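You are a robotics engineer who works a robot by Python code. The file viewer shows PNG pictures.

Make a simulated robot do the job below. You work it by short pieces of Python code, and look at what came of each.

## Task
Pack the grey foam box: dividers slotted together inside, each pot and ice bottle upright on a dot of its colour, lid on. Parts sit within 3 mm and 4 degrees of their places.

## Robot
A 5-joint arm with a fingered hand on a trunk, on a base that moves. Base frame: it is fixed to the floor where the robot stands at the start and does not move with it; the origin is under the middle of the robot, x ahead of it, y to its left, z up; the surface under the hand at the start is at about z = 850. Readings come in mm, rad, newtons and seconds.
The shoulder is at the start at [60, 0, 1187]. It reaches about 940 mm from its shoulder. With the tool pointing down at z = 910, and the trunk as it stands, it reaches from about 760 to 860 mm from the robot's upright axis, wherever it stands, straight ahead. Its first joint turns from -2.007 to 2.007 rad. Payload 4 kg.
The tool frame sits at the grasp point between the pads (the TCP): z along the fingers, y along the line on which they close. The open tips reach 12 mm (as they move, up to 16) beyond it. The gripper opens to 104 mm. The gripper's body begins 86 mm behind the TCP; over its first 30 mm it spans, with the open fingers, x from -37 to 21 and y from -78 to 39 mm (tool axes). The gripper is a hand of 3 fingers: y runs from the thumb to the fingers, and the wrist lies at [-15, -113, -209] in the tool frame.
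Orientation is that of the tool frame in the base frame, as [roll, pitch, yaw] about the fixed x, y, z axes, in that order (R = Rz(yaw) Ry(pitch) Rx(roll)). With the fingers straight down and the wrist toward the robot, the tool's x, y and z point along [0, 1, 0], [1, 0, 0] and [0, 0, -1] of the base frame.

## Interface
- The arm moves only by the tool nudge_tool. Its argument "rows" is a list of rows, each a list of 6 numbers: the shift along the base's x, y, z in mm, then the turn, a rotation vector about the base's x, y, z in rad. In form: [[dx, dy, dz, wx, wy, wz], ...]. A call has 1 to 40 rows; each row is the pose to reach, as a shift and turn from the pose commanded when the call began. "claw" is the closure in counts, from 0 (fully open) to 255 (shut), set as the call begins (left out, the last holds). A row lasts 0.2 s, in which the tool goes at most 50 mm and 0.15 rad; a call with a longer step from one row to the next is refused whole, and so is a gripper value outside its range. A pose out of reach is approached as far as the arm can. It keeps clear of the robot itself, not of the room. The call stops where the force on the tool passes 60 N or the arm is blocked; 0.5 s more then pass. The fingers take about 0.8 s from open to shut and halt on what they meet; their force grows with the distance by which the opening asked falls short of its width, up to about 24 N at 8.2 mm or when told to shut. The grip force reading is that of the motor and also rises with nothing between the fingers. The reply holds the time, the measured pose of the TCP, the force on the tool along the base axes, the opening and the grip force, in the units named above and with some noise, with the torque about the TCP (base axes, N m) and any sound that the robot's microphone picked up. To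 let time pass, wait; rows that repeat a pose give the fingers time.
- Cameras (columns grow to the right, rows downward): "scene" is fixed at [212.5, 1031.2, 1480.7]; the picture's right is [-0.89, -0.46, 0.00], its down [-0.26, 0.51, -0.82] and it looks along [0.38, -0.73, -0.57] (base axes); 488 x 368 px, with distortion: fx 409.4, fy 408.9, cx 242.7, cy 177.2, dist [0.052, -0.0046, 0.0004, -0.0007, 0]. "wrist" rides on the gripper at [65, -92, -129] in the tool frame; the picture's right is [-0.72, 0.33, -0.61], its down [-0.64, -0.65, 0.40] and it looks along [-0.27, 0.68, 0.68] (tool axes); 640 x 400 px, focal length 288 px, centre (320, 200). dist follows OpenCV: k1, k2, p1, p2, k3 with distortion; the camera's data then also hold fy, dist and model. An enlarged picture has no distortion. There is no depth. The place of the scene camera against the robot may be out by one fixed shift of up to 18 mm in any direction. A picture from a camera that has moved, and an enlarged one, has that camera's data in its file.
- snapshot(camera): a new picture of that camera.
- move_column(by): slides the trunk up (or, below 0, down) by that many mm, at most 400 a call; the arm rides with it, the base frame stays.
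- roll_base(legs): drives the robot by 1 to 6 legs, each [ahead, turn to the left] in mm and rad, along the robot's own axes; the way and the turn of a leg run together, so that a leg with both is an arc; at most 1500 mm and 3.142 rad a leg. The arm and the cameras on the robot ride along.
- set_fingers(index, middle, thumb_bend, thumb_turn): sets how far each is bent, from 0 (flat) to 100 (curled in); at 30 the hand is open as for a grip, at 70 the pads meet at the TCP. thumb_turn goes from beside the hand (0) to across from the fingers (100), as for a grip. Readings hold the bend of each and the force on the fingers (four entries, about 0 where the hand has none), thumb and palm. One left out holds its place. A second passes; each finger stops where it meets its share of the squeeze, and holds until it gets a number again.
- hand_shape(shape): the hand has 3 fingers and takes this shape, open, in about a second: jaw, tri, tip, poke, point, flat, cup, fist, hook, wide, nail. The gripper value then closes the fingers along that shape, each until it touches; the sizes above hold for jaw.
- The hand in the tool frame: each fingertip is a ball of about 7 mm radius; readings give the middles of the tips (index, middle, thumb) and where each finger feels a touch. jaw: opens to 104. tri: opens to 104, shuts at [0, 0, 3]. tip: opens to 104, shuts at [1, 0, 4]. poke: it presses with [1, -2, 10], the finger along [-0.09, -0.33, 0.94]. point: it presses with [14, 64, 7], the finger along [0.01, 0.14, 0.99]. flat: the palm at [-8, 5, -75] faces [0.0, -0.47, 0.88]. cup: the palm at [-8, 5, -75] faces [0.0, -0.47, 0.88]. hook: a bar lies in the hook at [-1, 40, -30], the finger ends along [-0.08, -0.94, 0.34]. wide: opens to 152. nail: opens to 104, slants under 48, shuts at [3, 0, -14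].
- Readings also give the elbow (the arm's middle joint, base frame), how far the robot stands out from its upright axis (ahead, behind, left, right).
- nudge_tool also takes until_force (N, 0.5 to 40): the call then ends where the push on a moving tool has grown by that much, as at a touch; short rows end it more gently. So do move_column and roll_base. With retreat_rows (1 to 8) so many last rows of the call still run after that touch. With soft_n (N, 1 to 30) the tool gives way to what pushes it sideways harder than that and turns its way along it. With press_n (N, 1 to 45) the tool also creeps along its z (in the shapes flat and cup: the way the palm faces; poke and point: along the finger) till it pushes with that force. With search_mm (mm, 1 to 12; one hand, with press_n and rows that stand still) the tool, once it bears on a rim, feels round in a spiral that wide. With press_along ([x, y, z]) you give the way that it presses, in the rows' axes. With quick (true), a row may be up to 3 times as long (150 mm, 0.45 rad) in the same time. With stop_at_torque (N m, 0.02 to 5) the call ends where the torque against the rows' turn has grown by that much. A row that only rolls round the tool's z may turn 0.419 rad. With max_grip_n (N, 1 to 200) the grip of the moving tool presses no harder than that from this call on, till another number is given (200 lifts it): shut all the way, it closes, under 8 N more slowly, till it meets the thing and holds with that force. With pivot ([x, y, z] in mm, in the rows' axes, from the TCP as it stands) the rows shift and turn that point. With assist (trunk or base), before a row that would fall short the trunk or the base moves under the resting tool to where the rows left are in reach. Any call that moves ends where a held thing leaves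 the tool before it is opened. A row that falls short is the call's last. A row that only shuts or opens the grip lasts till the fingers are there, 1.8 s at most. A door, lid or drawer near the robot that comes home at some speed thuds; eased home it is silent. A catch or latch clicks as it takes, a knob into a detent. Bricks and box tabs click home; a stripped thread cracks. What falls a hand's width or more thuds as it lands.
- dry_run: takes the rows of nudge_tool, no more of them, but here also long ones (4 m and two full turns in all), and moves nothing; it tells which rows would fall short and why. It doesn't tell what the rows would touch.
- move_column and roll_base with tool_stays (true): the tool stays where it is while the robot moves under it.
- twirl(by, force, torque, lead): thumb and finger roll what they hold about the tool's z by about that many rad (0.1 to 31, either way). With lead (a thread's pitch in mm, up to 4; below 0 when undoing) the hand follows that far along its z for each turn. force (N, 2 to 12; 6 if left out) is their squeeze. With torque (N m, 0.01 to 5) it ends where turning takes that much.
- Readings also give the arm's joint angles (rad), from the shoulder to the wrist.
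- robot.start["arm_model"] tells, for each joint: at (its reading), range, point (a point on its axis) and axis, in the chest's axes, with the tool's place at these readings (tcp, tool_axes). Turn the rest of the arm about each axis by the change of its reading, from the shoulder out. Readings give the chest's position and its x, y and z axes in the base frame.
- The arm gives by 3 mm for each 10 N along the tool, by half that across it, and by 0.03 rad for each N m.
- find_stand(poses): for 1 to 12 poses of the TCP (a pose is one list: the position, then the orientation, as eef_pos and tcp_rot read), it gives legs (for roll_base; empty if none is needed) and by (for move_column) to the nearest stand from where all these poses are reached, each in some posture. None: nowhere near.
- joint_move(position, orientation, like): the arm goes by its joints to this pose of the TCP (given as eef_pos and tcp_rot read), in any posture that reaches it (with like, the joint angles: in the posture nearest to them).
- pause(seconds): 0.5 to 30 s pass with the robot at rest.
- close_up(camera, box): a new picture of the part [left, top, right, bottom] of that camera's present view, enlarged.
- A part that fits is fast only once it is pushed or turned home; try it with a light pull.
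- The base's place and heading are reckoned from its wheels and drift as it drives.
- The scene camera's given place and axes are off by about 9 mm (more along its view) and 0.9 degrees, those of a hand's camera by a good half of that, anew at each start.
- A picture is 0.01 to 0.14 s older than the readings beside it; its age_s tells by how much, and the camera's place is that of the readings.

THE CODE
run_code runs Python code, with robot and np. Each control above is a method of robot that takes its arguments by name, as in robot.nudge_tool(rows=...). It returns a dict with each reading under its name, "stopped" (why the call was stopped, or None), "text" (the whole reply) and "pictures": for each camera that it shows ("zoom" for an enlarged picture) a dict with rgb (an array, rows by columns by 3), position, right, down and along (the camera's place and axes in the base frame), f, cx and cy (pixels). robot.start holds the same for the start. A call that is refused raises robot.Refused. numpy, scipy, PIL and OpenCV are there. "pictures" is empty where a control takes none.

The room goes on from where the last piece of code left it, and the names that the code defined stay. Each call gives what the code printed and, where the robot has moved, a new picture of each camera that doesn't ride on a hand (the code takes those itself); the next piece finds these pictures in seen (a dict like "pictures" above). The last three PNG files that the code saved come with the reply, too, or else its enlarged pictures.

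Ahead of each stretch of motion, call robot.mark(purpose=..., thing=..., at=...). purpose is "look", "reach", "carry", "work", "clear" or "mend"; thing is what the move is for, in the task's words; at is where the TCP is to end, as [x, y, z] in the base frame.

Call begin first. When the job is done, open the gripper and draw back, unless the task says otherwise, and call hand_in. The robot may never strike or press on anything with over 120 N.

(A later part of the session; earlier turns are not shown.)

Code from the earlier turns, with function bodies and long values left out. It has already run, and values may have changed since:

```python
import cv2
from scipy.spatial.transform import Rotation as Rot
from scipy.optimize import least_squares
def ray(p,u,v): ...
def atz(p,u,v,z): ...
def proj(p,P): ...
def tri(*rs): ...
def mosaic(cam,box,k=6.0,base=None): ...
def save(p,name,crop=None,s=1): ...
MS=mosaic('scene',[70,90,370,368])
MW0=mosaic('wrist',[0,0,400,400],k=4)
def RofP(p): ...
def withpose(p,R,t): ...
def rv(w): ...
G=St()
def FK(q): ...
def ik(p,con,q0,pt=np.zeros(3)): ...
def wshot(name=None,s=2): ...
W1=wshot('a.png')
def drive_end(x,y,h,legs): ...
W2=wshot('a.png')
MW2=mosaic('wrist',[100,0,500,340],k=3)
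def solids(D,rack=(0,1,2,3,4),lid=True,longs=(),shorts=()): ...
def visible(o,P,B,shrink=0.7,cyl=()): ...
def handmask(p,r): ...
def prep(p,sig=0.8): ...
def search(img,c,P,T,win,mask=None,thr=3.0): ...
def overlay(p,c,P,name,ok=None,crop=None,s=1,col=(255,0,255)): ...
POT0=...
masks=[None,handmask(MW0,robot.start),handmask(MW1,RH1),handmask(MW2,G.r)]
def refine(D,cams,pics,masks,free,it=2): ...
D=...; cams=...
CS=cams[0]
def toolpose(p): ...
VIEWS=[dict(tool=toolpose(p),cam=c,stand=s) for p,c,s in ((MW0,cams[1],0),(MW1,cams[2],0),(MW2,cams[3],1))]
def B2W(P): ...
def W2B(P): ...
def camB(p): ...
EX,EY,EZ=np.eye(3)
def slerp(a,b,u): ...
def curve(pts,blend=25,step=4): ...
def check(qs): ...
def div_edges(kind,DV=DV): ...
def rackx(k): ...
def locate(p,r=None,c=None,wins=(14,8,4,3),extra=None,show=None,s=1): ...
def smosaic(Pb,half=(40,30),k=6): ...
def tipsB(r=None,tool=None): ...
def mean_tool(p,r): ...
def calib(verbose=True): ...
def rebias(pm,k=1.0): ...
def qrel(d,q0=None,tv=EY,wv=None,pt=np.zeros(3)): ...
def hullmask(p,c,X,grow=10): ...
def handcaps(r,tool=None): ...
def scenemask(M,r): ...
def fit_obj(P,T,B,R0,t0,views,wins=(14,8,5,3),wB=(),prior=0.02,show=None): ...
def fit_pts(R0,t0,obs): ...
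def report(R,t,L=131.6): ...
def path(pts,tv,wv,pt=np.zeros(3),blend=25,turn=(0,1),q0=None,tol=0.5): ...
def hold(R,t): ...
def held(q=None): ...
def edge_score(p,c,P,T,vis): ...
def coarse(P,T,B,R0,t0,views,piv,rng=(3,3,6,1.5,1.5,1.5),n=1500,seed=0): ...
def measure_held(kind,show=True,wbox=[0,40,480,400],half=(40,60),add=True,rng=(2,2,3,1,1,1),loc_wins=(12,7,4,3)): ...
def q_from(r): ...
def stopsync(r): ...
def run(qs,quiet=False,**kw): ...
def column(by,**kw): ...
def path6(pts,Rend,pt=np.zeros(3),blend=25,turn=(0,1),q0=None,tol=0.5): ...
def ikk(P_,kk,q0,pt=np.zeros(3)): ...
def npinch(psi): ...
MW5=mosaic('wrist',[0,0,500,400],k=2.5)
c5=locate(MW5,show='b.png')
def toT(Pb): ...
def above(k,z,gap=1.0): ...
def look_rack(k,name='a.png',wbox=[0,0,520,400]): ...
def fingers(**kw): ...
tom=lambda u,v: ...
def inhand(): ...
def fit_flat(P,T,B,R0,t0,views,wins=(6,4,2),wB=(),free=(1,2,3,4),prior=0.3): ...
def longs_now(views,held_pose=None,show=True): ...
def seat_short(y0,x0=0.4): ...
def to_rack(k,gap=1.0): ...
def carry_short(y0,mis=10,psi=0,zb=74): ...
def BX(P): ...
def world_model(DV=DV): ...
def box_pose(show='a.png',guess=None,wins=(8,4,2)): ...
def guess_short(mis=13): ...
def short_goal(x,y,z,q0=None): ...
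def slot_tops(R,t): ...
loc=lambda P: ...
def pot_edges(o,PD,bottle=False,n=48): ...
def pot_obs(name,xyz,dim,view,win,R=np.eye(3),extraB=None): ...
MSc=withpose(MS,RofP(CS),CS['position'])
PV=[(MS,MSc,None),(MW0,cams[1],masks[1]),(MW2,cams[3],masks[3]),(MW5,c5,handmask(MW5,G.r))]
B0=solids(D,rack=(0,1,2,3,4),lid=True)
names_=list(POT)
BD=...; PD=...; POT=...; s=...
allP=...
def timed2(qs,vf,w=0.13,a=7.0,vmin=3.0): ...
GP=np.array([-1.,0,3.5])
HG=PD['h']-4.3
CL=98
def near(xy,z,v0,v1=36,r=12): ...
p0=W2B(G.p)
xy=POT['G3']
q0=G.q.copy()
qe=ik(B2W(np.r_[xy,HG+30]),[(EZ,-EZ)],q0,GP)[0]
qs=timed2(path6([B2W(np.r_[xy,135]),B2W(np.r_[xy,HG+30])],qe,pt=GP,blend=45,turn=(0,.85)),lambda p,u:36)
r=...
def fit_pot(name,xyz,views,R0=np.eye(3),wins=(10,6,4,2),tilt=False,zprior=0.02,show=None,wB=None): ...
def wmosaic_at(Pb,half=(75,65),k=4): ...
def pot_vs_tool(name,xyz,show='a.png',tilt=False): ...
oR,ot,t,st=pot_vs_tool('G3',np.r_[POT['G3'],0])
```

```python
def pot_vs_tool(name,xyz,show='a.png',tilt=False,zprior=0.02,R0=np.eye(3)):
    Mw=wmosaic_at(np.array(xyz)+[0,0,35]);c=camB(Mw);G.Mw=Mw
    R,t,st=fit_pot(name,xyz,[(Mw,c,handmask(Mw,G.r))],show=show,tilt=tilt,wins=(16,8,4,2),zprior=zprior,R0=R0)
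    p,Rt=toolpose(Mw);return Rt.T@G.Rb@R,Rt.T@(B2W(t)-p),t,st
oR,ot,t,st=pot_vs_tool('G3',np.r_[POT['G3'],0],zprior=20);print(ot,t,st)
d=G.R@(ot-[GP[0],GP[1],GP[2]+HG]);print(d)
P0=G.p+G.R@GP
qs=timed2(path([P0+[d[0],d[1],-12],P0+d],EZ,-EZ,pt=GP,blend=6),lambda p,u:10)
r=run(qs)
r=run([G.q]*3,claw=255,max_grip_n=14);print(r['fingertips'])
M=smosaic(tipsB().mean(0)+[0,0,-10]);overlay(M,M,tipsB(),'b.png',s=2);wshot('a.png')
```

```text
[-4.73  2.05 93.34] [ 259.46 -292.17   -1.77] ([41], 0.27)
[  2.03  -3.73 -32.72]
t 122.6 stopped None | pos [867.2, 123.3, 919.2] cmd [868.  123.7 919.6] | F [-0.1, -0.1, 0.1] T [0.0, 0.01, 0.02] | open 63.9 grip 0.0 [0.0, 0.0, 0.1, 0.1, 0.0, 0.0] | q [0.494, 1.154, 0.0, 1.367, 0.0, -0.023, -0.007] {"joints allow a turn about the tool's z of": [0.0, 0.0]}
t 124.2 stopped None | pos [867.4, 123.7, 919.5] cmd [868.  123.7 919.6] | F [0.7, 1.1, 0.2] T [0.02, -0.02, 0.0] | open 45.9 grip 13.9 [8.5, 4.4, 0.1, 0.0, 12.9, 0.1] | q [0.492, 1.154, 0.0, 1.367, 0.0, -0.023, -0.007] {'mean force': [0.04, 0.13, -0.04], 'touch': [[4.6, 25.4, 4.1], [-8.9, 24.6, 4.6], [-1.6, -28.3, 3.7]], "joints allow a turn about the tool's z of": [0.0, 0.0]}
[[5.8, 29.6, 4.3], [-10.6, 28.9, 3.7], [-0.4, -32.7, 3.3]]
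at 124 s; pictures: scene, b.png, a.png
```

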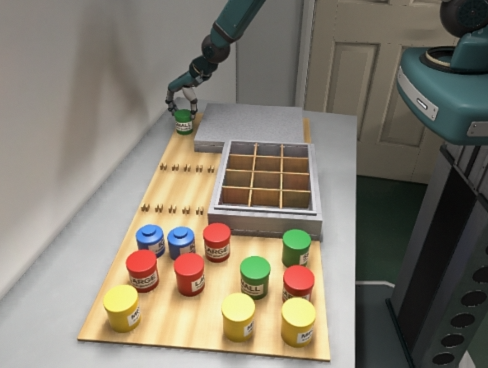

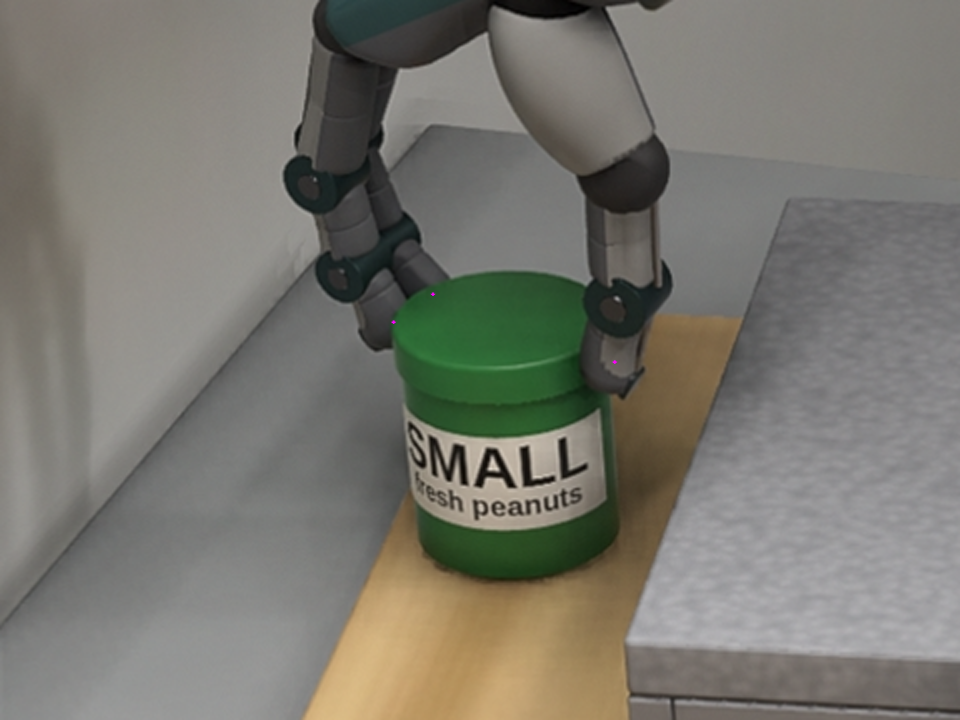

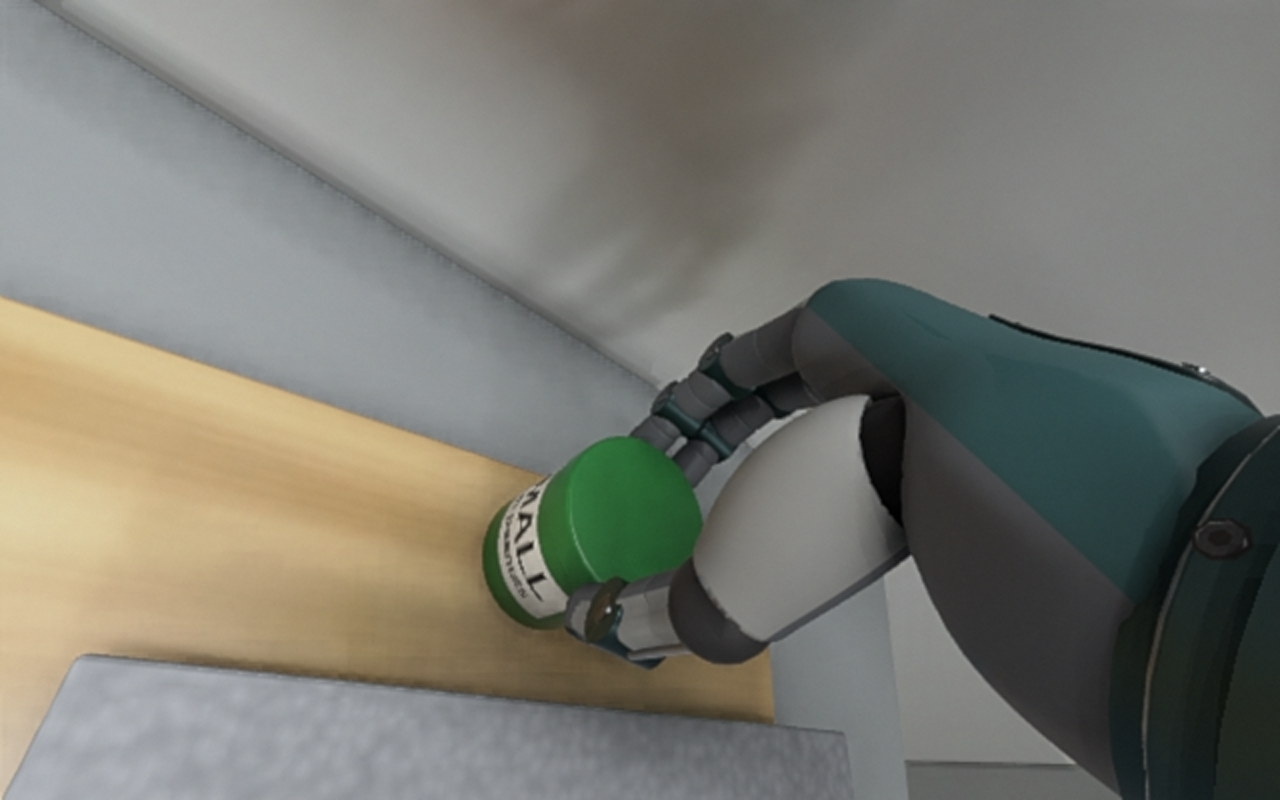

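```python
def fit_pot(name,xyz,views,R0=np.eye(3),wins=(10,6,4,2),free=(0,1,2),show=None,wB=None):
    dim=BD if name[0]=='B' else PD;x=np.zeros(len(free));xyz=np.array(xyz,float);piv=np.array([0,0,55.])
    def pose(x):
        y=np.zeros(5);y[list(free)]=x;R=rv(np.r_[y[3:],0]/100)@R0;return R,xyz+y[:3]+R0@piv-R@piv
    for w in wins:
        R,t=pose(x);obs=[(v,)+pot_obs(name,t,dim,v,w,R,wB) for v in views]
        def f(x):
            R,t=pose(x);e=[x*0.05]
            for v,ok,uv,n,X in obs:
                if ok.any(): e.append(((proj(v[1],pot_edges(R.T@(v[1]['position']-t),dim,name[0]=='B')[0][ok]@R.T+t)-uv[ok])*n[ok]).sum(1))
            return np.concatenate(e)
        s=least_squares(f,x,loss='cauchy',f_scale=max(.7,w/5));x=s.x
    R,t=pose(x);st=([int(o[1].sum()) for o in obs],round(float(np.median(np.abs(s.fun))),2))
    if show:
        ims=[]
        for v,ok,uv,n,X in obs:
            X=pot_edges(R.T@(v[1]['position']-t),dim,name[0]=='B')[0]@R.T+t;u=proj(v[1],t+R@[0,0,35])[0];hw_=int(v[1]['f']*62/((t+[0,0,35]-v[1]['position'])@v[1]['along']))
            A=np.array([[1,0,hw_-u[0]],[0,1,hw_-u[1]]])*(300/hw_);im=cv2.warpAffine(v[0]['rgb'],A,(600,600),flags=cv2.INTER_CUBIC)
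            for a,b in proj(v[1],X[ok])@A[:,:2].T+A[:,2]: cv2.circle(im,(int(a*16),int(b*16)),20,(255,0,255),-1,cv2.LINE_AA,4)
            ims.append(im)
        save(np.hstack(ims),show)
    return R,t,st
def pot_views(xyz):
    Mw=wmosaic_at(np.array(xyz)+[0,0,35]);Ms=smosaic(np.array(xyz)+[0,0,35],half=(40,30))
    return [(Mw,camB(Mw),handmask(Mw,G.r)),(Ms,Ms,scenemask(Ms,G.r))]
V=pot_views(np.r_[POT['G3'],0])
print('wrist, z fixed',fit_pot('G3',np.r_[POT['G3'],0],V[:1],free=(0,1))[1:]);print('scene, z fixed',fit_pot('G3',np.r_[POT['G3'],0],V[1:],free=(0,1))[1:])
R,t,st=fit_pot('G3',np.r_[POT['G3'],0],V,show='a.png');print(t,st)
pm,Rm=mean_tool(V[0][0],G.r);print('in tool',Rm.T@(B2W(t)-pm),'tips',tipsB(tool=(pm,Rm)))
```

```text
wrist, z fixed (array([ 258.  , -290.91,    0.  ]), ([30], 0.37))
scene, z fixed (array([ 258.06, -287.09,    0.  ]), ([52], 0.32))
[ 258.95 -291.83   -2.54] ([24, 50], 0.42)
in tool [ 0.1   0.53 60.97] tips [[ 288.   -297.22   53.79]
 [ 281.19 -312.06   54.47]
 [ 228.3  -279.51   54.83]]
at 124 s; pictures: a.png
```

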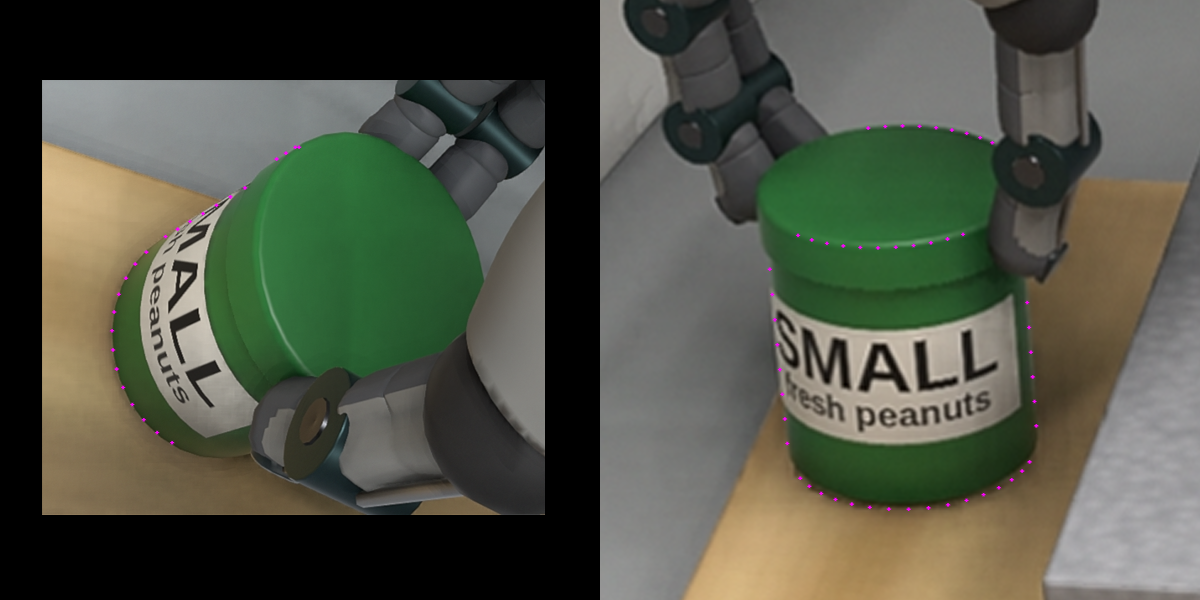

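```python
def cell(i,j): return BX([(i-1)*D['pitch'],(j-1.5)*D['pitch'],D['hf']])
def centre_by_touch(r,rad):
    Tt=np.array([t for t in r['touch']],float);F=np.array(r['fingertips'],float)
    s=least_squares(lambda c:np.r_[np.linalg.norm(Tt[:,:2]-c,axis=1)-rad+.2,np.linalg.norm(F[:,:2]-c,axis=1)-rad-np.array([5.,5.3,4.6]),(c[0]+1)*.5],[-1.,0]);return s.x
def carry_pot(name,i,j,clear=5.,zc=104):
    c=cell(i,j);p0=W2B(G.p+G.R@G.ot)
    robot.mark(purpose='carry',thing={'R':'red pot','G':'green pot','Y':'yellow pot','B':'ice bottle'}[name[0]],at=list(map(float,B2W(c)+[0,0,G.ot[2]])))
    qa=path([B2W([p0[0],p0[1],zc]),B2W([c[0],c[1],zc]),B2W(c+[0,0,clear])],G.oR[:,2],EZ,pt=G.ot,blend=[38,20],turn=(0,.7))
    def vf(p,u):
        dd=np.hypot(*(p[:2]-c[:2]))
        if u>.5 and dd<10: return 11 if p[2]>G.ot[2]+62 else 13
        return 36
    qs=timed2(qa,vf,a=6.0)
    if check(qs): r=run(qs)
    del G.cyl[name];return r
G.cyl={k:(v[0],v[1],0,61.4,27.6) for k,v in POT.items()}
cx=centre_by_touch(G.r,27.4);print(cx)
G.oR=np.diag([1.,-1,-1]);G.ot=np.r_[cx,59.8]
r=carry_pot('G3',1,0);print(r['fingertips'])
def look_cell(name,i,j,show='a.png',free=(0,1,2),add=True):
    R0,t0=held();R0=rv(np.cross(EZ,R0[:,2]))
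    Mw=mosaic('wrist',[60,100,460,400],k=2.5);c=camB(Mw)
    G.cyl[name]=(t0[0],t0[1],t0[2],t0[2]+62,30);c=locate(Mw,show='b.png');del G.cyl[name]
    if add: VIEWS.append(dict(tool=mean_tool(Mw,G.r),cam=c,stand=G.stand))
    Ms=smosaic(t0+[0,0,45],half=(40,30));G.Mw,G.c,G.Ms=Mw,c,Ms
    R,t,st=fit_pot(name,t0,[(Mw,c,handmask(Mw,G.r)),(Ms,Ms,scenemask(Ms,G.r))],R0=R0,free=free,show=show)
    print('pot against its dot',t-cell(i,j),'top',t+R@[0,0,61.4]-cell(i,j)-[0,0,61.4],'planned',t0-cell(i,j),'tilt',np.degrees(R[:2,2]),st);return R,t
R_,t_=look_cell('G3',1,0,free=(0,1,2,3,4))
```

```text
[-0.63 -1.46]
23 rows: every row is in reach
TEXT time: 127.8 | eef_pos: [557.9, 202.0, 1018.8] | tcp_rot: [-3.14, 0.004, 1.769] | force: [-0.5, -0.3, -0.3] | torque: [-0.01, -0.01, -0.02] | opening: 45.5 | gripper_force: 14.2 | shape: jaw | bend: [53.0, 53.0, 52.0, 100.0] | finger forces: [8.5, 4.4, 0.1, 0.0, 12.4, 0.1] | fingertips: [[5.8, 29.6, 4.3], [-10.6, 28.9, 
t 127.8 stopped None | pos [557.9, 202.0, 1018.8] cmd [ 557.9  201.9 1018.8] | F [-0.5, -0.3, -0.3] T [-0.01, -0.01, -0.02] | open 45.5 grip 14.2 [8.5, 4.4, 0.1, 0.0, 12.4, 0.1] | q [0.288, 0.476, 0.0, 2.56, 0.0, -0.541, -0.003] {'touch': [[4.3, 25.1, 4.0], [-8.8, 25.1, 4.2], [-1.4, -27.4, 4.9]], 'out of reach, approached as far as the arm can': 'row 17 (row 17: joint 3 at its end (1 is at the shoulder); short by 12.0 mm and 0.0 rad)', "joints allow a turn about the tool's z of": [0.0, 0.0]}
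[[5.8, 29.6, 4.3], [-10.6, 28.9, 3.7], [-0.4, -32.7, 3.3]]
locate (221, 0.14) [-81.97 -14.43 294.16]
pot against its dot [ 6.57 -0.77 79.44] top [ 6.47 -1.51 79.44] planned [ 3.96 -2.84 79.46] tilt [-0.1  -0.69] ([31, 57], 0.39)
at 128 s; pictures: scene, b.png, a.png
```

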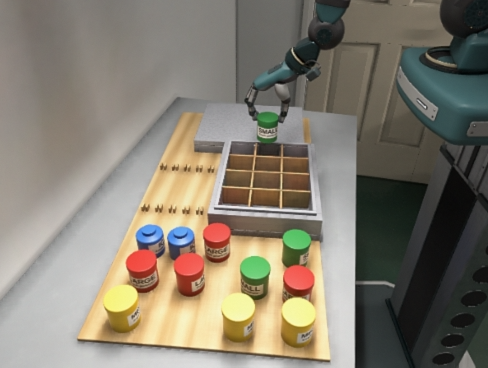

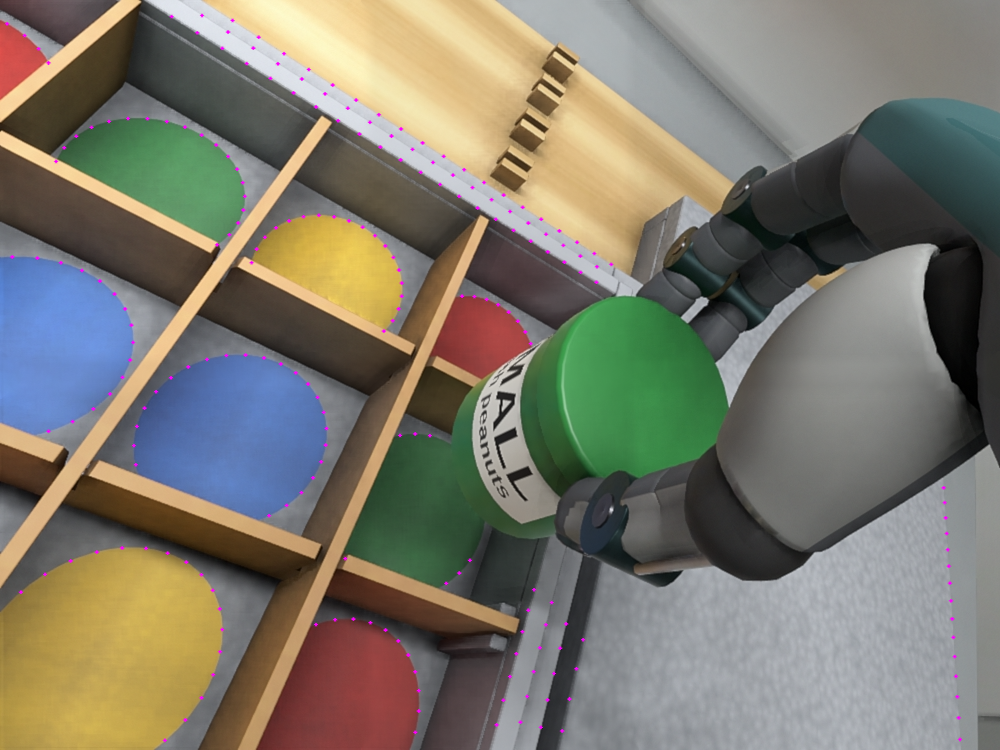

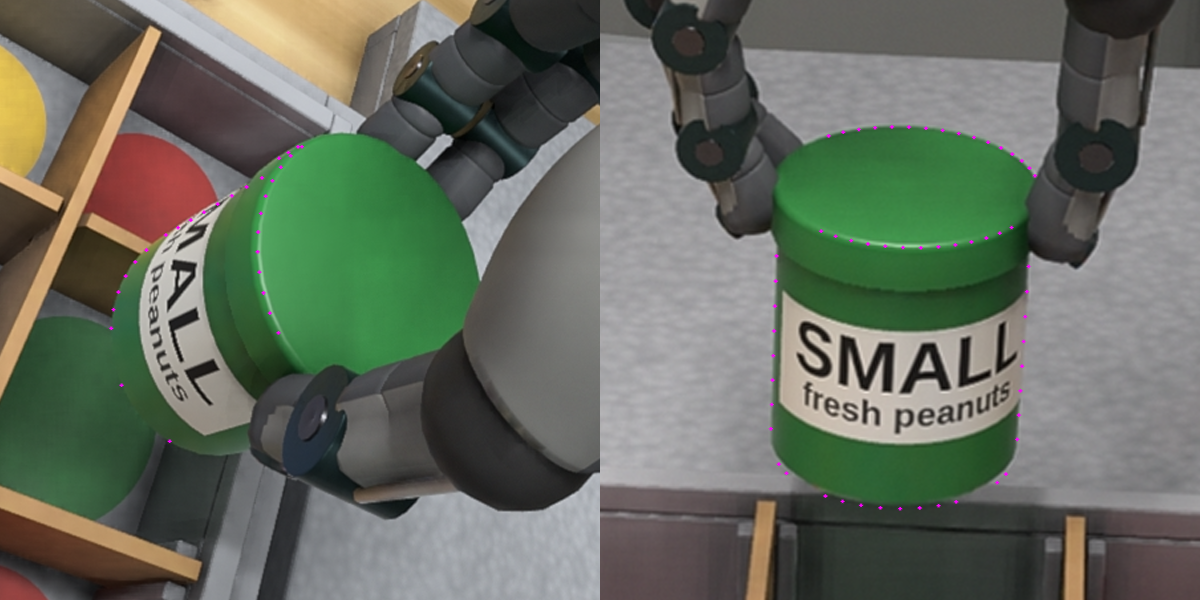

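```python
V=[(G.Mw,G.c,handmask(G.Mw,G.r)),(G.Ms,G.Ms,scenemask(G.Ms,G.r))]
t=t_.copy()
for win in (5,3,2):
    obs=[(v,)+pot_obs('G3',t,PD,v,win,R_) for v in V]
    def f(x):
        pd=dict(PD);pd['h']+=x[3];pd['rc']+=x[4];pd['rb']+=x[5]
        return np.concatenate([((proj(v[1],pot_edges(R_.T@(v[1]['position']-t),pd)[0][ok]@R_.T+t+x[:3])-uv[ok])*n[ok]).sum(1) for v,ok,uv,n,X in obs]+[x*.1])
    s=least_squares(f,np.zeros(6),loss='cauchy',f_scale=1);t=t+s.x[:3];PD['h']+=s.x[3];PD['rc']+=s.x[4];PD['rb']+=s.x[5]
print(PD,t-cell(1,0),np.median(np.abs(s.fun)))
def cmd_check():
    d=robot.dry_run(rows=[[0,0,0,0,0,0]]);F=np.array(d['fingertips at the last pose, as now bent (base frame)'])
    e=(F-(G.p+np.array(G.r['fingertips'])@G.R.T)).mean(0);print(d['text'].split('\n')[0],'| commanded minus mine',e);return e
cmd_check()
```

```text
{'rc': np.float64(27.19841185045914), 'rb': np.float64(25.74589161506096), 'h': np.float64(60.424961101014475), 'hc': 11.0} [ 6.53 -0.41 80.64] 0.4236101421243673
every row is in reach | commanded minus mine [0.68 1.09 0.3 ]
at 128 s; pictures: scene
```

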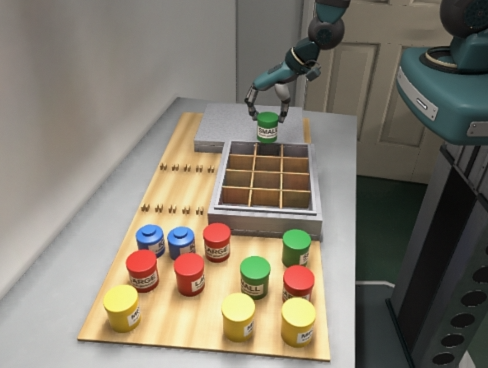

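```python
hold(np.eye(3),t+R_@[0,0,55]-[0,0,55]);c=cell(1,0);print(G.ot)
qa=path([B2W(c+[1.5,0,62]),B2W(c+[0,0,52]),B2W(c+[0,0,4])],G.oR[:,2],EZ,pt=G.ot,blend=4);print([round(q[3],3) for q in qa[::4]])
r=run(timed2(qa,lambda p,u:9 if u<.4 else 12))
R_,t_=look_cell('G3',1,0);print(tipsB()-G.boxt)
```

```text
[ 1.57  0.66 58.61]
[np.float64(2.56), np.float64(2.56), np.float64(2.56), np.float64(2.559), np.float64(2.558), np.float64(2.555), np.float64(2.553), np.float64(2.551), np.float64(2.54), np.float64(2.52), np.float64(2.497)]
t 130.0 stopped None | pos [552.6, 201.5, 940.5] cmd [551.5 200.5 941.8] | F [0.2, -0.1, -0.8] T [0.01, -0.02, -0.01] | open 45.5 grip 14.0 [8.3, 4.3, 0.0, 0.1, 12.5, 0.1] | q [0.288, 0.778, 0.0, 2.491, 0.0, -0.773, -0.003] {'touch': [[5.8, 24.7, 4.4], [-8.5, 25.6, 4.3], [-0.8, -28.0, 4.5]], "joints allow a turn about the tool's z of": [0.0, 0.0]}
locate (137, 0.2) [-88.27 -13.33 217.96]
pot against its dot [0.02 0.7  4.27] top [0.02 0.7  4.27] planned [ 0. -0.  4.] tilt [ 0. -0.] ([19, 33], 0.39)
[[  30.91 -101.74   74.49]
 [  27.21 -117.64   75.14]
 [ -31.12  -96.32   75.66]]
at 130 s; pictures: scene, b.png, a.png
```

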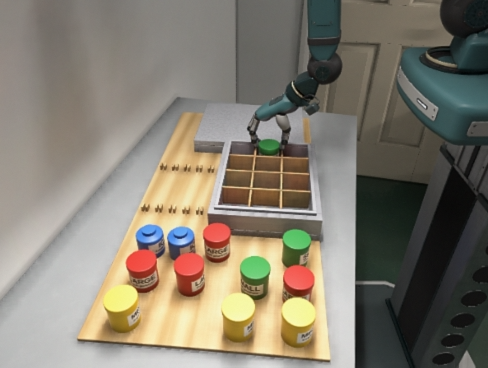

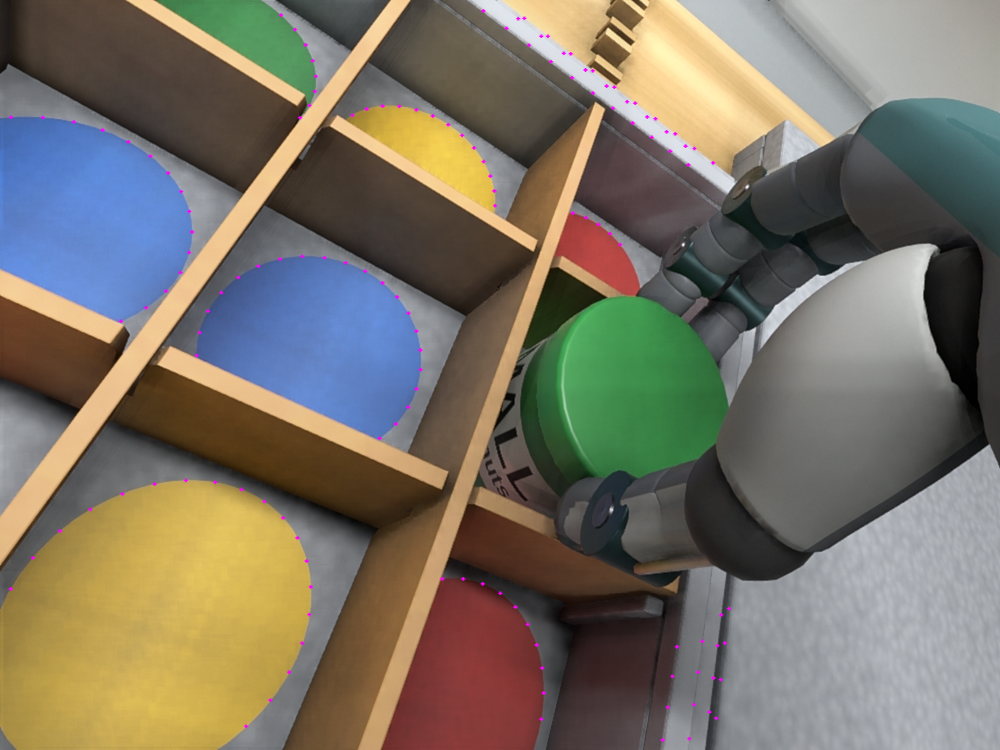

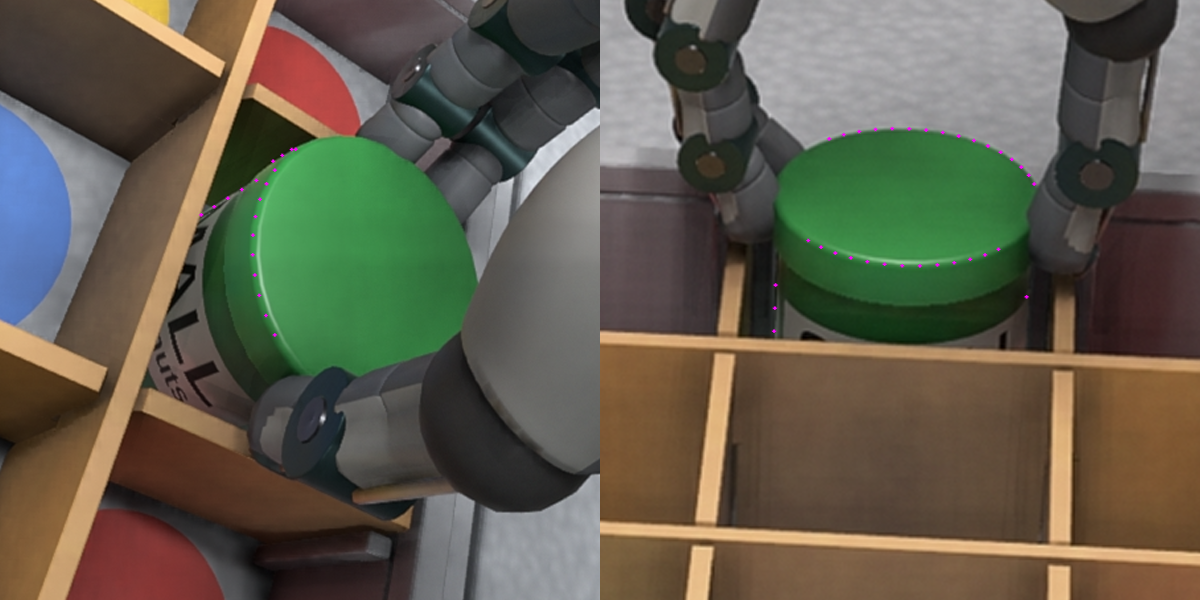

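```python
q=qrel([0,-0.6,-3.0],tv=EZ)
r=run([qrel([0,-0.6,-1.6],tv=EZ),q,q],until_force=2.5)
robot.mark(purpose='clear',thing='green pot',at=list(map(float,G.p+[0,0,60])))
r=run([G.q]*2,claw=CL);print(r['fingertips'])
PLACED={'G3':(1,0)};G.cyl['G3']=tuple(cell(1,0)[:2])+(17.8,78.2,27.5)
def check_placed(name,show='a.png'):
    i,j=PLACED[name];c0=cell(i,j);Ms=smosaic(c0+[0,0,50],half=(40,30));Mw=mosaic('wrist',[60,100,460,400],k=2.5);c=locate(Mw)
    V=[(Mw,c,handmask(Mw,G.r)),(Ms,Ms,scenemask(Ms,G.r))]
    R,t,st=fit_pot(name,c0,V,free=(0,1,2),show=show,wins=(6,4,2));print(name,'off its dot by',t-c0,st)
    print(' standing: wrist',fit_pot(name,c0,V[:1],free=(0,1),wins=(6,4,2))[1]-c0,'scene',fit_pot(name,c0,V[1:],free=(0,1),wins=(6,4,2))[1]-c0)
check_placed('G3')
# what floor has been seen towards the left, for the drive
for P_,nm in ((W1,'W1'),(W2,'W2')):
    c=cams[2] if nm=='W1' else cams[3];c=withpose(P_,RofP(c),c['position'])
    print(nm,[atz(c,u,v,-861)[:2].round().tolist() for u,v in [(0,25),(0,55),(0,150),(0,300)]])
```

```text
t 130.7 stopped None | pos [551.6, 202.1, 939.0] cmd [551.7 199.9 938.8] | F [-0.2, -0.8, -0.3] T [-0.01, 0.03, 0.03] | open 45.5 grip 14.5 [8.4, 4.4, 0.1, 0.0, 12.5, 0.0] | q [0.29, 0.789, 0.0, 2.487, 0.0, -0.778, -0.003] {'touch': [[5.7, 24.3, 3.9], [-9.1, 25.1, 3.5], [-1.2, -28.1, 3.3]], "joints allow a turn about the tool's z of": [0.0, 0.0]}
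t 131.9 stopped None | pos [551.6, 202.1, 938.9] cmd [551.7 199.9 938.8] | F [-0.5, 0.7, 0.6] T [0.03, 0.02, 0.04] | open 65.5 grip 0.1 [0.1, 0.0, 0.1, 0.1, 0.1, 0.1] | q [0.29, 0.789, 0.0, 2.485, 0.0, -0.778, -0.003] {'mean force': [0.1, 0.1, -0.18], "joints allow a turn about the tool's z of": [0.0, 0.0]}
[[5.9, 39.2, 3.7], [-11.0, 38.9, 4.1], [-0.5, -40.9, 3.2]]
locate (121, 0.16) [-88.33 -13.46 215.34]
G3 off its dot by [-0.05  0.45  0.7 ] ([22, 54], 0.26)
 standing: wrist [ 0.79 -0.18  0.  ] scene [-0.12 -0.68  0.  ]
W1 [[45.0, 697.0], [-48.0, 659.0], [-340.0, 538.0], [-795.0, 349.0]]
W2 [[-233.0, 934.0], [-298.0, 857.0], [-502.0, 614.0], [-820.0, 236.0]]
at 132 s; pictures: scene, a.png
```

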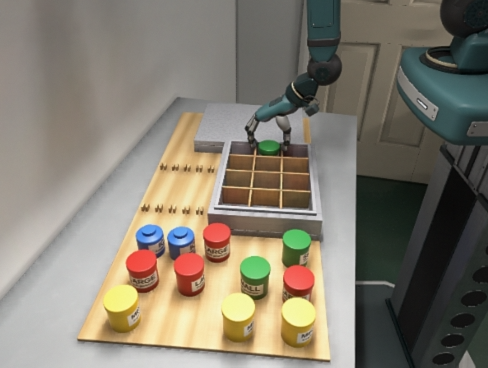

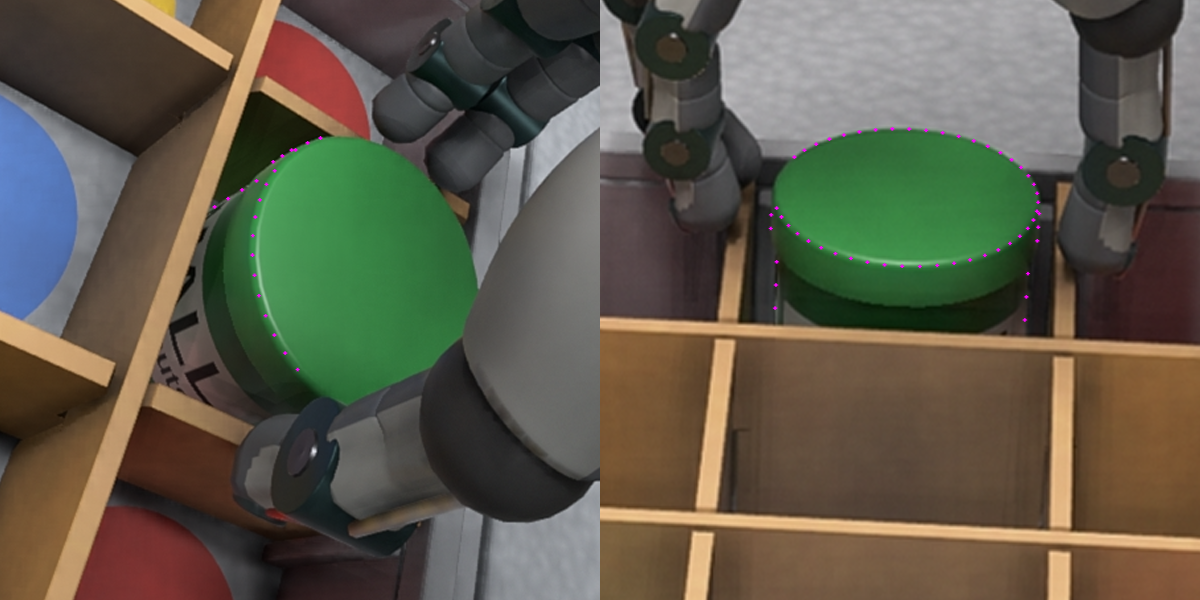

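```python
import inspect
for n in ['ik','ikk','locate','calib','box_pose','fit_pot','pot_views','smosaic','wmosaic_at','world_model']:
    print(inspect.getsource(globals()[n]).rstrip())
p=robot.snapshot(camera='scene')['pictures']['scene'];save(p,'a.png',s=2)
wshot('b.png',s=1.5)
print(G.r['text'][:1800])
```

```text
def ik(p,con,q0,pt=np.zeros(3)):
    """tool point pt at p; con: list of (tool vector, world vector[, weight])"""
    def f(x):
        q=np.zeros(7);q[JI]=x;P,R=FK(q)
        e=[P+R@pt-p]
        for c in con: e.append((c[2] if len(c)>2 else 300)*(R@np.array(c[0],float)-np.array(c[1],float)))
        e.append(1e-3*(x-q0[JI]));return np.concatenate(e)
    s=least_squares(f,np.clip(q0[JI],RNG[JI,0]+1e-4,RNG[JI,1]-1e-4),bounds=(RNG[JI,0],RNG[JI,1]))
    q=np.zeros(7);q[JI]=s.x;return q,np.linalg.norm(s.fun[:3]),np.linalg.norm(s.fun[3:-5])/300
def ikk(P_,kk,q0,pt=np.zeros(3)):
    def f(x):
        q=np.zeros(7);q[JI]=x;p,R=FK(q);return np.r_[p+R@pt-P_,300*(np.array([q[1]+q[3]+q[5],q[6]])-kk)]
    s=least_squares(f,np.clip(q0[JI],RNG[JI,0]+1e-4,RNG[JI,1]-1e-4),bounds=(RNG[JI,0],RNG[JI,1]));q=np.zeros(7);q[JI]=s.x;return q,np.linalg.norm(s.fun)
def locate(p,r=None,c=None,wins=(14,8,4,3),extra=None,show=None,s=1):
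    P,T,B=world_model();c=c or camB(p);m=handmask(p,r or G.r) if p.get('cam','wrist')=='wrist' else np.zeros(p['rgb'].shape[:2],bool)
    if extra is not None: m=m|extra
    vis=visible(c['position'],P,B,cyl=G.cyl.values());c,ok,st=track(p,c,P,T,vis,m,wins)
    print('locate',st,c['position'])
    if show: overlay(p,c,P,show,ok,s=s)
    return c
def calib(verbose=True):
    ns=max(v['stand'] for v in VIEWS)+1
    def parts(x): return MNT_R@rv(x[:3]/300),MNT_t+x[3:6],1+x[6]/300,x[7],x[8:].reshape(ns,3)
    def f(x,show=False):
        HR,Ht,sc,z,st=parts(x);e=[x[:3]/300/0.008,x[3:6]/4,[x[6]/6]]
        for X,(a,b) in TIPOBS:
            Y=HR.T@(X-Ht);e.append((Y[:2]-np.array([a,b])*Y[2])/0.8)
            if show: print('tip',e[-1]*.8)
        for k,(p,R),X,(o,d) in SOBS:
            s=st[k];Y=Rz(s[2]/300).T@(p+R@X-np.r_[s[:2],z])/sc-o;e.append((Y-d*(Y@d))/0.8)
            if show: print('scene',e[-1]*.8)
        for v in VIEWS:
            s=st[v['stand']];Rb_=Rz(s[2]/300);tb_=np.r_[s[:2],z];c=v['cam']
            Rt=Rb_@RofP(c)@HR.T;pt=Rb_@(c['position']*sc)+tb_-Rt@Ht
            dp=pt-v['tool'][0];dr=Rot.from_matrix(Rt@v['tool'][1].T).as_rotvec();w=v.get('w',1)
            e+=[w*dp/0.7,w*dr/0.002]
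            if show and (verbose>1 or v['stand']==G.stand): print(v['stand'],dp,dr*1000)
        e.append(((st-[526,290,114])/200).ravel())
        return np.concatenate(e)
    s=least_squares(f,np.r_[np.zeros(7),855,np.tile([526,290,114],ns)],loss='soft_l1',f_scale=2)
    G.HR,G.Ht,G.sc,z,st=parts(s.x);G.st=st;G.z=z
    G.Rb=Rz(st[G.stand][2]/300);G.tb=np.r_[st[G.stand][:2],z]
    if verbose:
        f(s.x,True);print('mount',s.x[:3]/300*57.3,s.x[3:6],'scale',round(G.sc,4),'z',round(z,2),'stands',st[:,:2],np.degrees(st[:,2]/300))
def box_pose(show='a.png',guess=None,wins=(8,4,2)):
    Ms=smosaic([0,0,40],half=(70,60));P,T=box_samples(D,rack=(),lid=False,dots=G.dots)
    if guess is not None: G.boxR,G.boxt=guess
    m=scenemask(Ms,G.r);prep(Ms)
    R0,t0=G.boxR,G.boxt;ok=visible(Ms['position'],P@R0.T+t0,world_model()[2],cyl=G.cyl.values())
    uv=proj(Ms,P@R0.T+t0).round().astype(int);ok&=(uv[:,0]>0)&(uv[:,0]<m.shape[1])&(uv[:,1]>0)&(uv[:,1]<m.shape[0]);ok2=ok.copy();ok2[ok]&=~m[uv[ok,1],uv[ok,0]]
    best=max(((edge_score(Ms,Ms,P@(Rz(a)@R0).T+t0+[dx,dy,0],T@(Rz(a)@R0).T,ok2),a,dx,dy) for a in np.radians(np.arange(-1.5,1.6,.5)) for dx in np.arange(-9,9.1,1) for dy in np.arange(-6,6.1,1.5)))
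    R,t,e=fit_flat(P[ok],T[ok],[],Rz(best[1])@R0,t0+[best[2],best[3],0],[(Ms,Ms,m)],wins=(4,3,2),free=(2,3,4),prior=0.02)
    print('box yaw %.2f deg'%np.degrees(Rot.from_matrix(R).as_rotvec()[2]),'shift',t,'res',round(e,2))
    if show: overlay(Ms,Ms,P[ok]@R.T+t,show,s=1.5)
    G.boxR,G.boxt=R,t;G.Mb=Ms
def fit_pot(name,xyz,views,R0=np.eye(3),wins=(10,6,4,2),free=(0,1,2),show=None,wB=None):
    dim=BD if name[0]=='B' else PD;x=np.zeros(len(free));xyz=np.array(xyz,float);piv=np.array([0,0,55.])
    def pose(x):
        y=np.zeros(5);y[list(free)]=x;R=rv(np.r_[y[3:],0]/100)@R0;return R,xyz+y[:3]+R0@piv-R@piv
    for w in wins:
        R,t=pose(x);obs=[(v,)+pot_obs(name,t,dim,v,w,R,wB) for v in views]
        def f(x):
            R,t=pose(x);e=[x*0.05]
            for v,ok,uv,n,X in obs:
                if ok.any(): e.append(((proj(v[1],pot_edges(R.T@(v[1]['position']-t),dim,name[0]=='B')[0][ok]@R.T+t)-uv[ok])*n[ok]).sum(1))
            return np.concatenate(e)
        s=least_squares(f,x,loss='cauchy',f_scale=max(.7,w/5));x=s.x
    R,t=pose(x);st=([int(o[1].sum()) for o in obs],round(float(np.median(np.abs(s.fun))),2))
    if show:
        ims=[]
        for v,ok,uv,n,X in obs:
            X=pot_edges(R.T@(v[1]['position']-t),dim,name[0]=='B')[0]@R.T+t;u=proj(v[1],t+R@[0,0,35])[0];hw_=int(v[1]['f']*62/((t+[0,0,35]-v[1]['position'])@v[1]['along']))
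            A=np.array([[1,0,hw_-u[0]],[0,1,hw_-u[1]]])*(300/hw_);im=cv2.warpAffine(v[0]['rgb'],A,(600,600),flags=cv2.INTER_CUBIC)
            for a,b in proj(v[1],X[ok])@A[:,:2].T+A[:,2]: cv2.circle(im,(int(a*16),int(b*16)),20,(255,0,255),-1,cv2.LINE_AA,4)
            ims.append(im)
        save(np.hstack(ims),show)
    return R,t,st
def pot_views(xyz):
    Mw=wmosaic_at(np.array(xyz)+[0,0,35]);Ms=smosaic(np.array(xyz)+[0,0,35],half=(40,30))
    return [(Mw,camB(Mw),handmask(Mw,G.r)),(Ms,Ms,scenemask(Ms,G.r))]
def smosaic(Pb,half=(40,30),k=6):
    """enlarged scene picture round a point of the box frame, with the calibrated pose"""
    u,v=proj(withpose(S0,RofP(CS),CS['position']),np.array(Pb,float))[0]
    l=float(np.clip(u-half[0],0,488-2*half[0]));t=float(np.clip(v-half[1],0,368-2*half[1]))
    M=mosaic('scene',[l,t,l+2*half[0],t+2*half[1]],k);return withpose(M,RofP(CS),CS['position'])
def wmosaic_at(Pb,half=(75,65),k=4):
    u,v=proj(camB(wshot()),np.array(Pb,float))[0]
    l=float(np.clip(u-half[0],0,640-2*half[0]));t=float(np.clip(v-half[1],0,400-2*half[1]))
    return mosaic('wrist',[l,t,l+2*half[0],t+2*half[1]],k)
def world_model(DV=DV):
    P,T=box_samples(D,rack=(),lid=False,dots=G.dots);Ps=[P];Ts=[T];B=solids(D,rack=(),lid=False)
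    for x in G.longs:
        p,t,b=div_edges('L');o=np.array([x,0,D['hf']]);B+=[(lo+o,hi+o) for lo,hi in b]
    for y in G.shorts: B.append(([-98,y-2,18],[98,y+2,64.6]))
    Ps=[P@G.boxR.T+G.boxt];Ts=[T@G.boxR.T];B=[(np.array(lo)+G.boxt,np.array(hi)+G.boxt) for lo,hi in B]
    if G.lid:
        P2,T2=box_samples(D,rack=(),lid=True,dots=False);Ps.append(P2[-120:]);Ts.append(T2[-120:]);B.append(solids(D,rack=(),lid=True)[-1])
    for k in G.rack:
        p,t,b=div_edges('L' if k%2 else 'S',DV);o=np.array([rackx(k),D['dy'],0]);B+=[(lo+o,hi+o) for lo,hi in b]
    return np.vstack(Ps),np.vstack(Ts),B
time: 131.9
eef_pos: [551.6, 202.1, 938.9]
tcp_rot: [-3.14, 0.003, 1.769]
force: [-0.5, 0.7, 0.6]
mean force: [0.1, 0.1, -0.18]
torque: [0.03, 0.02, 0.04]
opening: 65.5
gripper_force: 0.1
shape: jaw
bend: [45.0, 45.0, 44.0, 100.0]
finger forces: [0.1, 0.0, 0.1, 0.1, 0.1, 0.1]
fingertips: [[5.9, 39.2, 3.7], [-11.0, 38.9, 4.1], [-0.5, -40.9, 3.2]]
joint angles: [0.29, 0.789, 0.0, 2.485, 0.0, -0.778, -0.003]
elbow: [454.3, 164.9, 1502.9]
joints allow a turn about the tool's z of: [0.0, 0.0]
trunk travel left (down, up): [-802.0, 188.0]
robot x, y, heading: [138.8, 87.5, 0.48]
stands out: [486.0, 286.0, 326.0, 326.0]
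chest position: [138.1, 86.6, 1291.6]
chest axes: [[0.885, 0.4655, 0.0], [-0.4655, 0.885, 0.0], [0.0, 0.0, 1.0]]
at 132 s; pictures: a.png, b.png
```

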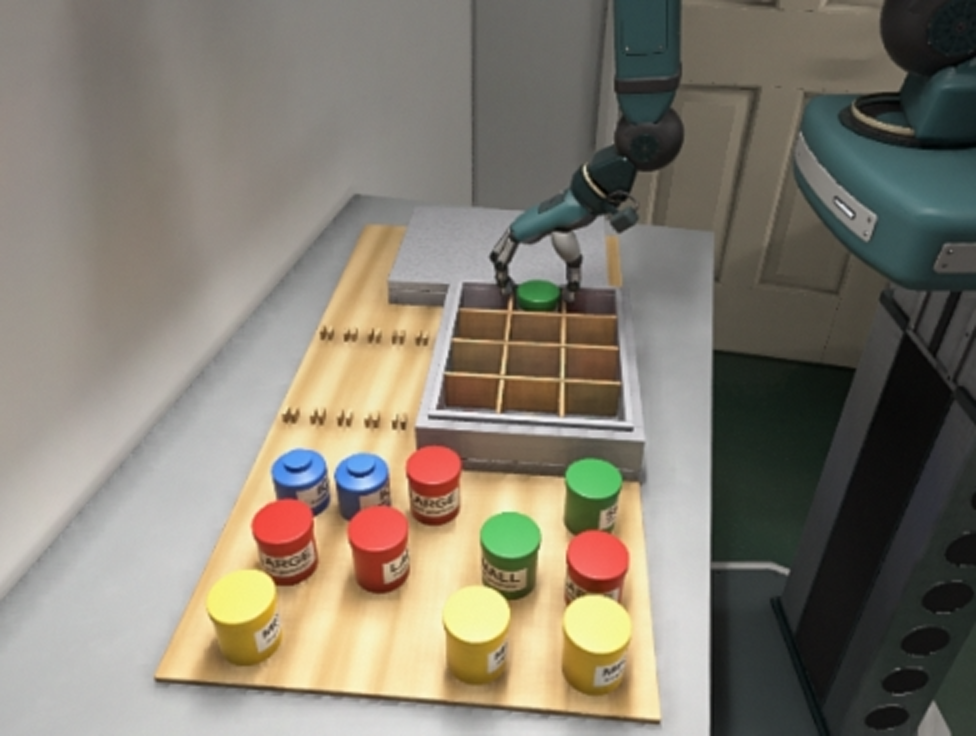

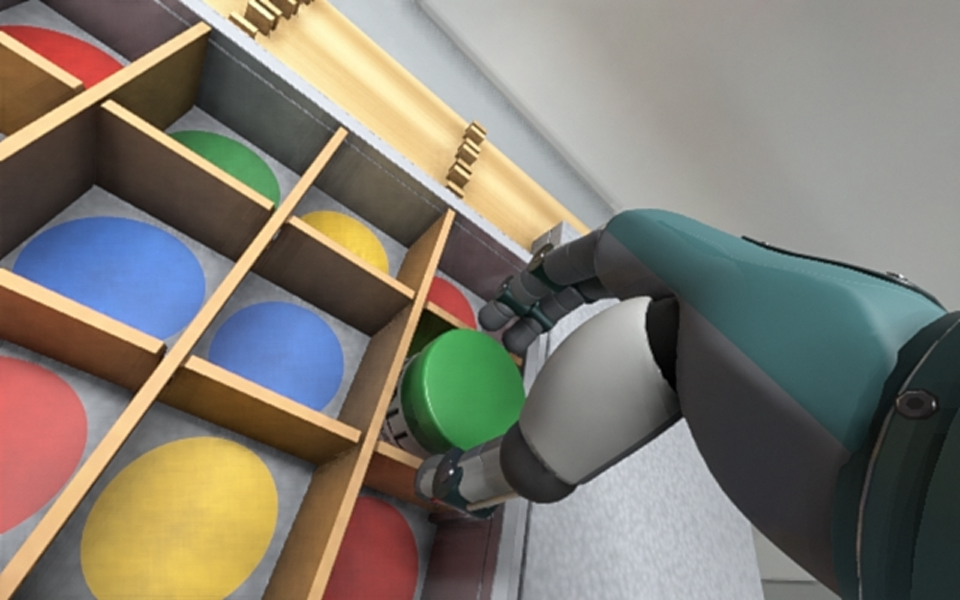

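```python
robot.mark(purpose='clear',thing='green pot',at=list(map(float,G.p+[0,0,100])))
r=column(100)
print(W2B(G.p),r['joint angles'])
for a in (60,85,100):
    qs=[]
    for u in np.linspace(0,1,12)[1:]:
        q=G.q.copy();q[0]+=(np.radians(a)-q[0])*u;q[1]+=0.1*u;q[3]-=0.25*u;q[5]+=0.15*u;qs.append(q)
    check(qs)
hB=np.arctan2(*(G.Rb.T@G.CR[:,0])[[1,0]]);cB=W2B(G.Cp);print(cB,np.degrees(hB))
def solve_legs(target_axis,hend,back1=-110):
    def f(x):
        X,Y,H=drive_end(cB[0],cB[1],hB,[(x[0],hend-hB),(x[1],0)]);return [X+60*np.cos(H)-target_axis[0],Y+60*np.sin(H)-target_axis[1]]
    s=least_squares(f,[back1,-400]);return [(s.x[0],hend-hB),(s.x[1],0)]
for he in (-92,-95,-98):
    L=solve_legs((-440,420),np.radians(he));print(he,L,drive_end(cB[0],cB[1],hB,L))
print([ (round(l['time'],1),l.get('mean force')) for l in G.log[-14:]])
```

```text
t 133.8 stopped None | pos [553.3, 201.1, 1038.0] cmd [ 551.7  199.9 1038.8] | F [0.3, 0.0, -0.6] T [0.01, -0.02, 0.04] | open 65.5 grip 0.1 [0.1, 0.1, 0.0, 0.0, 0.1, 0.1] | q [0.29, 0.78, 0.0, 2.489, 0.0, -0.771, -0.005] {}
[  -4.17 -103.54  176.58] [0.29, 0.78, 0.0, 2.489, 0.0, -0.771, -0.005]
11 rows: every row is in reach
11 rows: every row is in reach
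11 rows: every row is in reach
[-427.48  -53.73  528.54] 5.583197831584077
-92 [(np.float64(-43.69668222092908), np.float64(-1.7031480967861332)), (np.float64(-507.576280403006), 0)] (np.float64(-437.90603019785), np.float64(479.9634496211456), np.float64(-1.6057029118347832))
-95 [(np.float64(-79.72886996683528), np.float64(-1.7555079743459632)), (np.float64(-486.19628122476956), 0)] (np.float64(-434.7706554351405), np.float64(479.7716818855048), np.float64(-1.6580627893946132))
-98 [(np.float64(-114.67150500182407), np.float64(-1.807867851905793)), (np.float64(-465.7263693678336), 0)] (np.float64(-431.6496139423961), np.float64(479.4160841244942), np.float64(-1.710422666954443))
[(102.9, [-1.01, -0.19, 2.27]), (105.1, None), (109.0, None), (112.3, None), (113.6, [-0.13, -0.08, 0.71]), (115.5, None), (121.3, None), (122.6, None), (124.2, [0.04, 0.13, -0.04]), (127.8, None), (130.0, None), (130.7, None), (131.9, [0.1, 0.1, -0.18]), (133.8, None)]
at 134 s; pictures: scene
```

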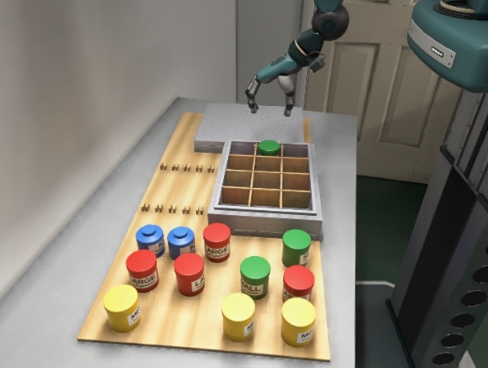

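```python
box_pose(show=None)
HG=PD['h']-4.3
robot.mark(purpose='reach',thing='green pot',at=list(map(float,B2W([*POT['G1'],HG]))))
L=solve_legs((-440,420),np.radians(-98))
r=robot.roll_base(legs=[[float(a),float(t)] for a,t in L]);G.r=r;G.log.append(r)
print(r['text'][:1500])
```

```text
box yaw 0.21 deg shift [-3.67 -0.76  0.  ] res 0.29
time: 141.3
eef_pos: [-43.2, 149.6, 1039.0]
tcp_rot: [-3.139, 0.001, -0.009]
force: [-0.1, 0.2, 0.5]
torque: [0.0, 0.01, 0.04]
opening: 65.5
gripper_force: 0.2
shape: jaw
bend: [45.0, 45.0, 44.0, 100.0]
finger forces: [0.0, 0.0, 0.0, 0.0, 0.1, 0.0]
fingertips: [[5.9, 39.2, 3.7], [-11.0, 38.9, 4.1], [0.2, -40.0, 2.2]]
joint angles: [0.29, 0.775, 0.0, 2.489, 0.0, -0.764, 0.002]
elbow: [-58.3, 254.2, 1603.6]
trunk travel left (down, up): [-902.0, 88.0]
robot x, y, heading: [-70.3, 576.7, -1.285]
stands out: [485.0, 286.0, 326.0, 326.0]
chest position: [-71.4, 578.4, 1389.5]
chest axes: [[0.2786, -0.9604, 0.0007], [0.9604, 0.2786, -0.0001], [-0.0001, 0.0007, 1.0]]
at 141 s; pictures: scene, 550_zoom.png, 551_zoom.png, 552_zoom.png
```

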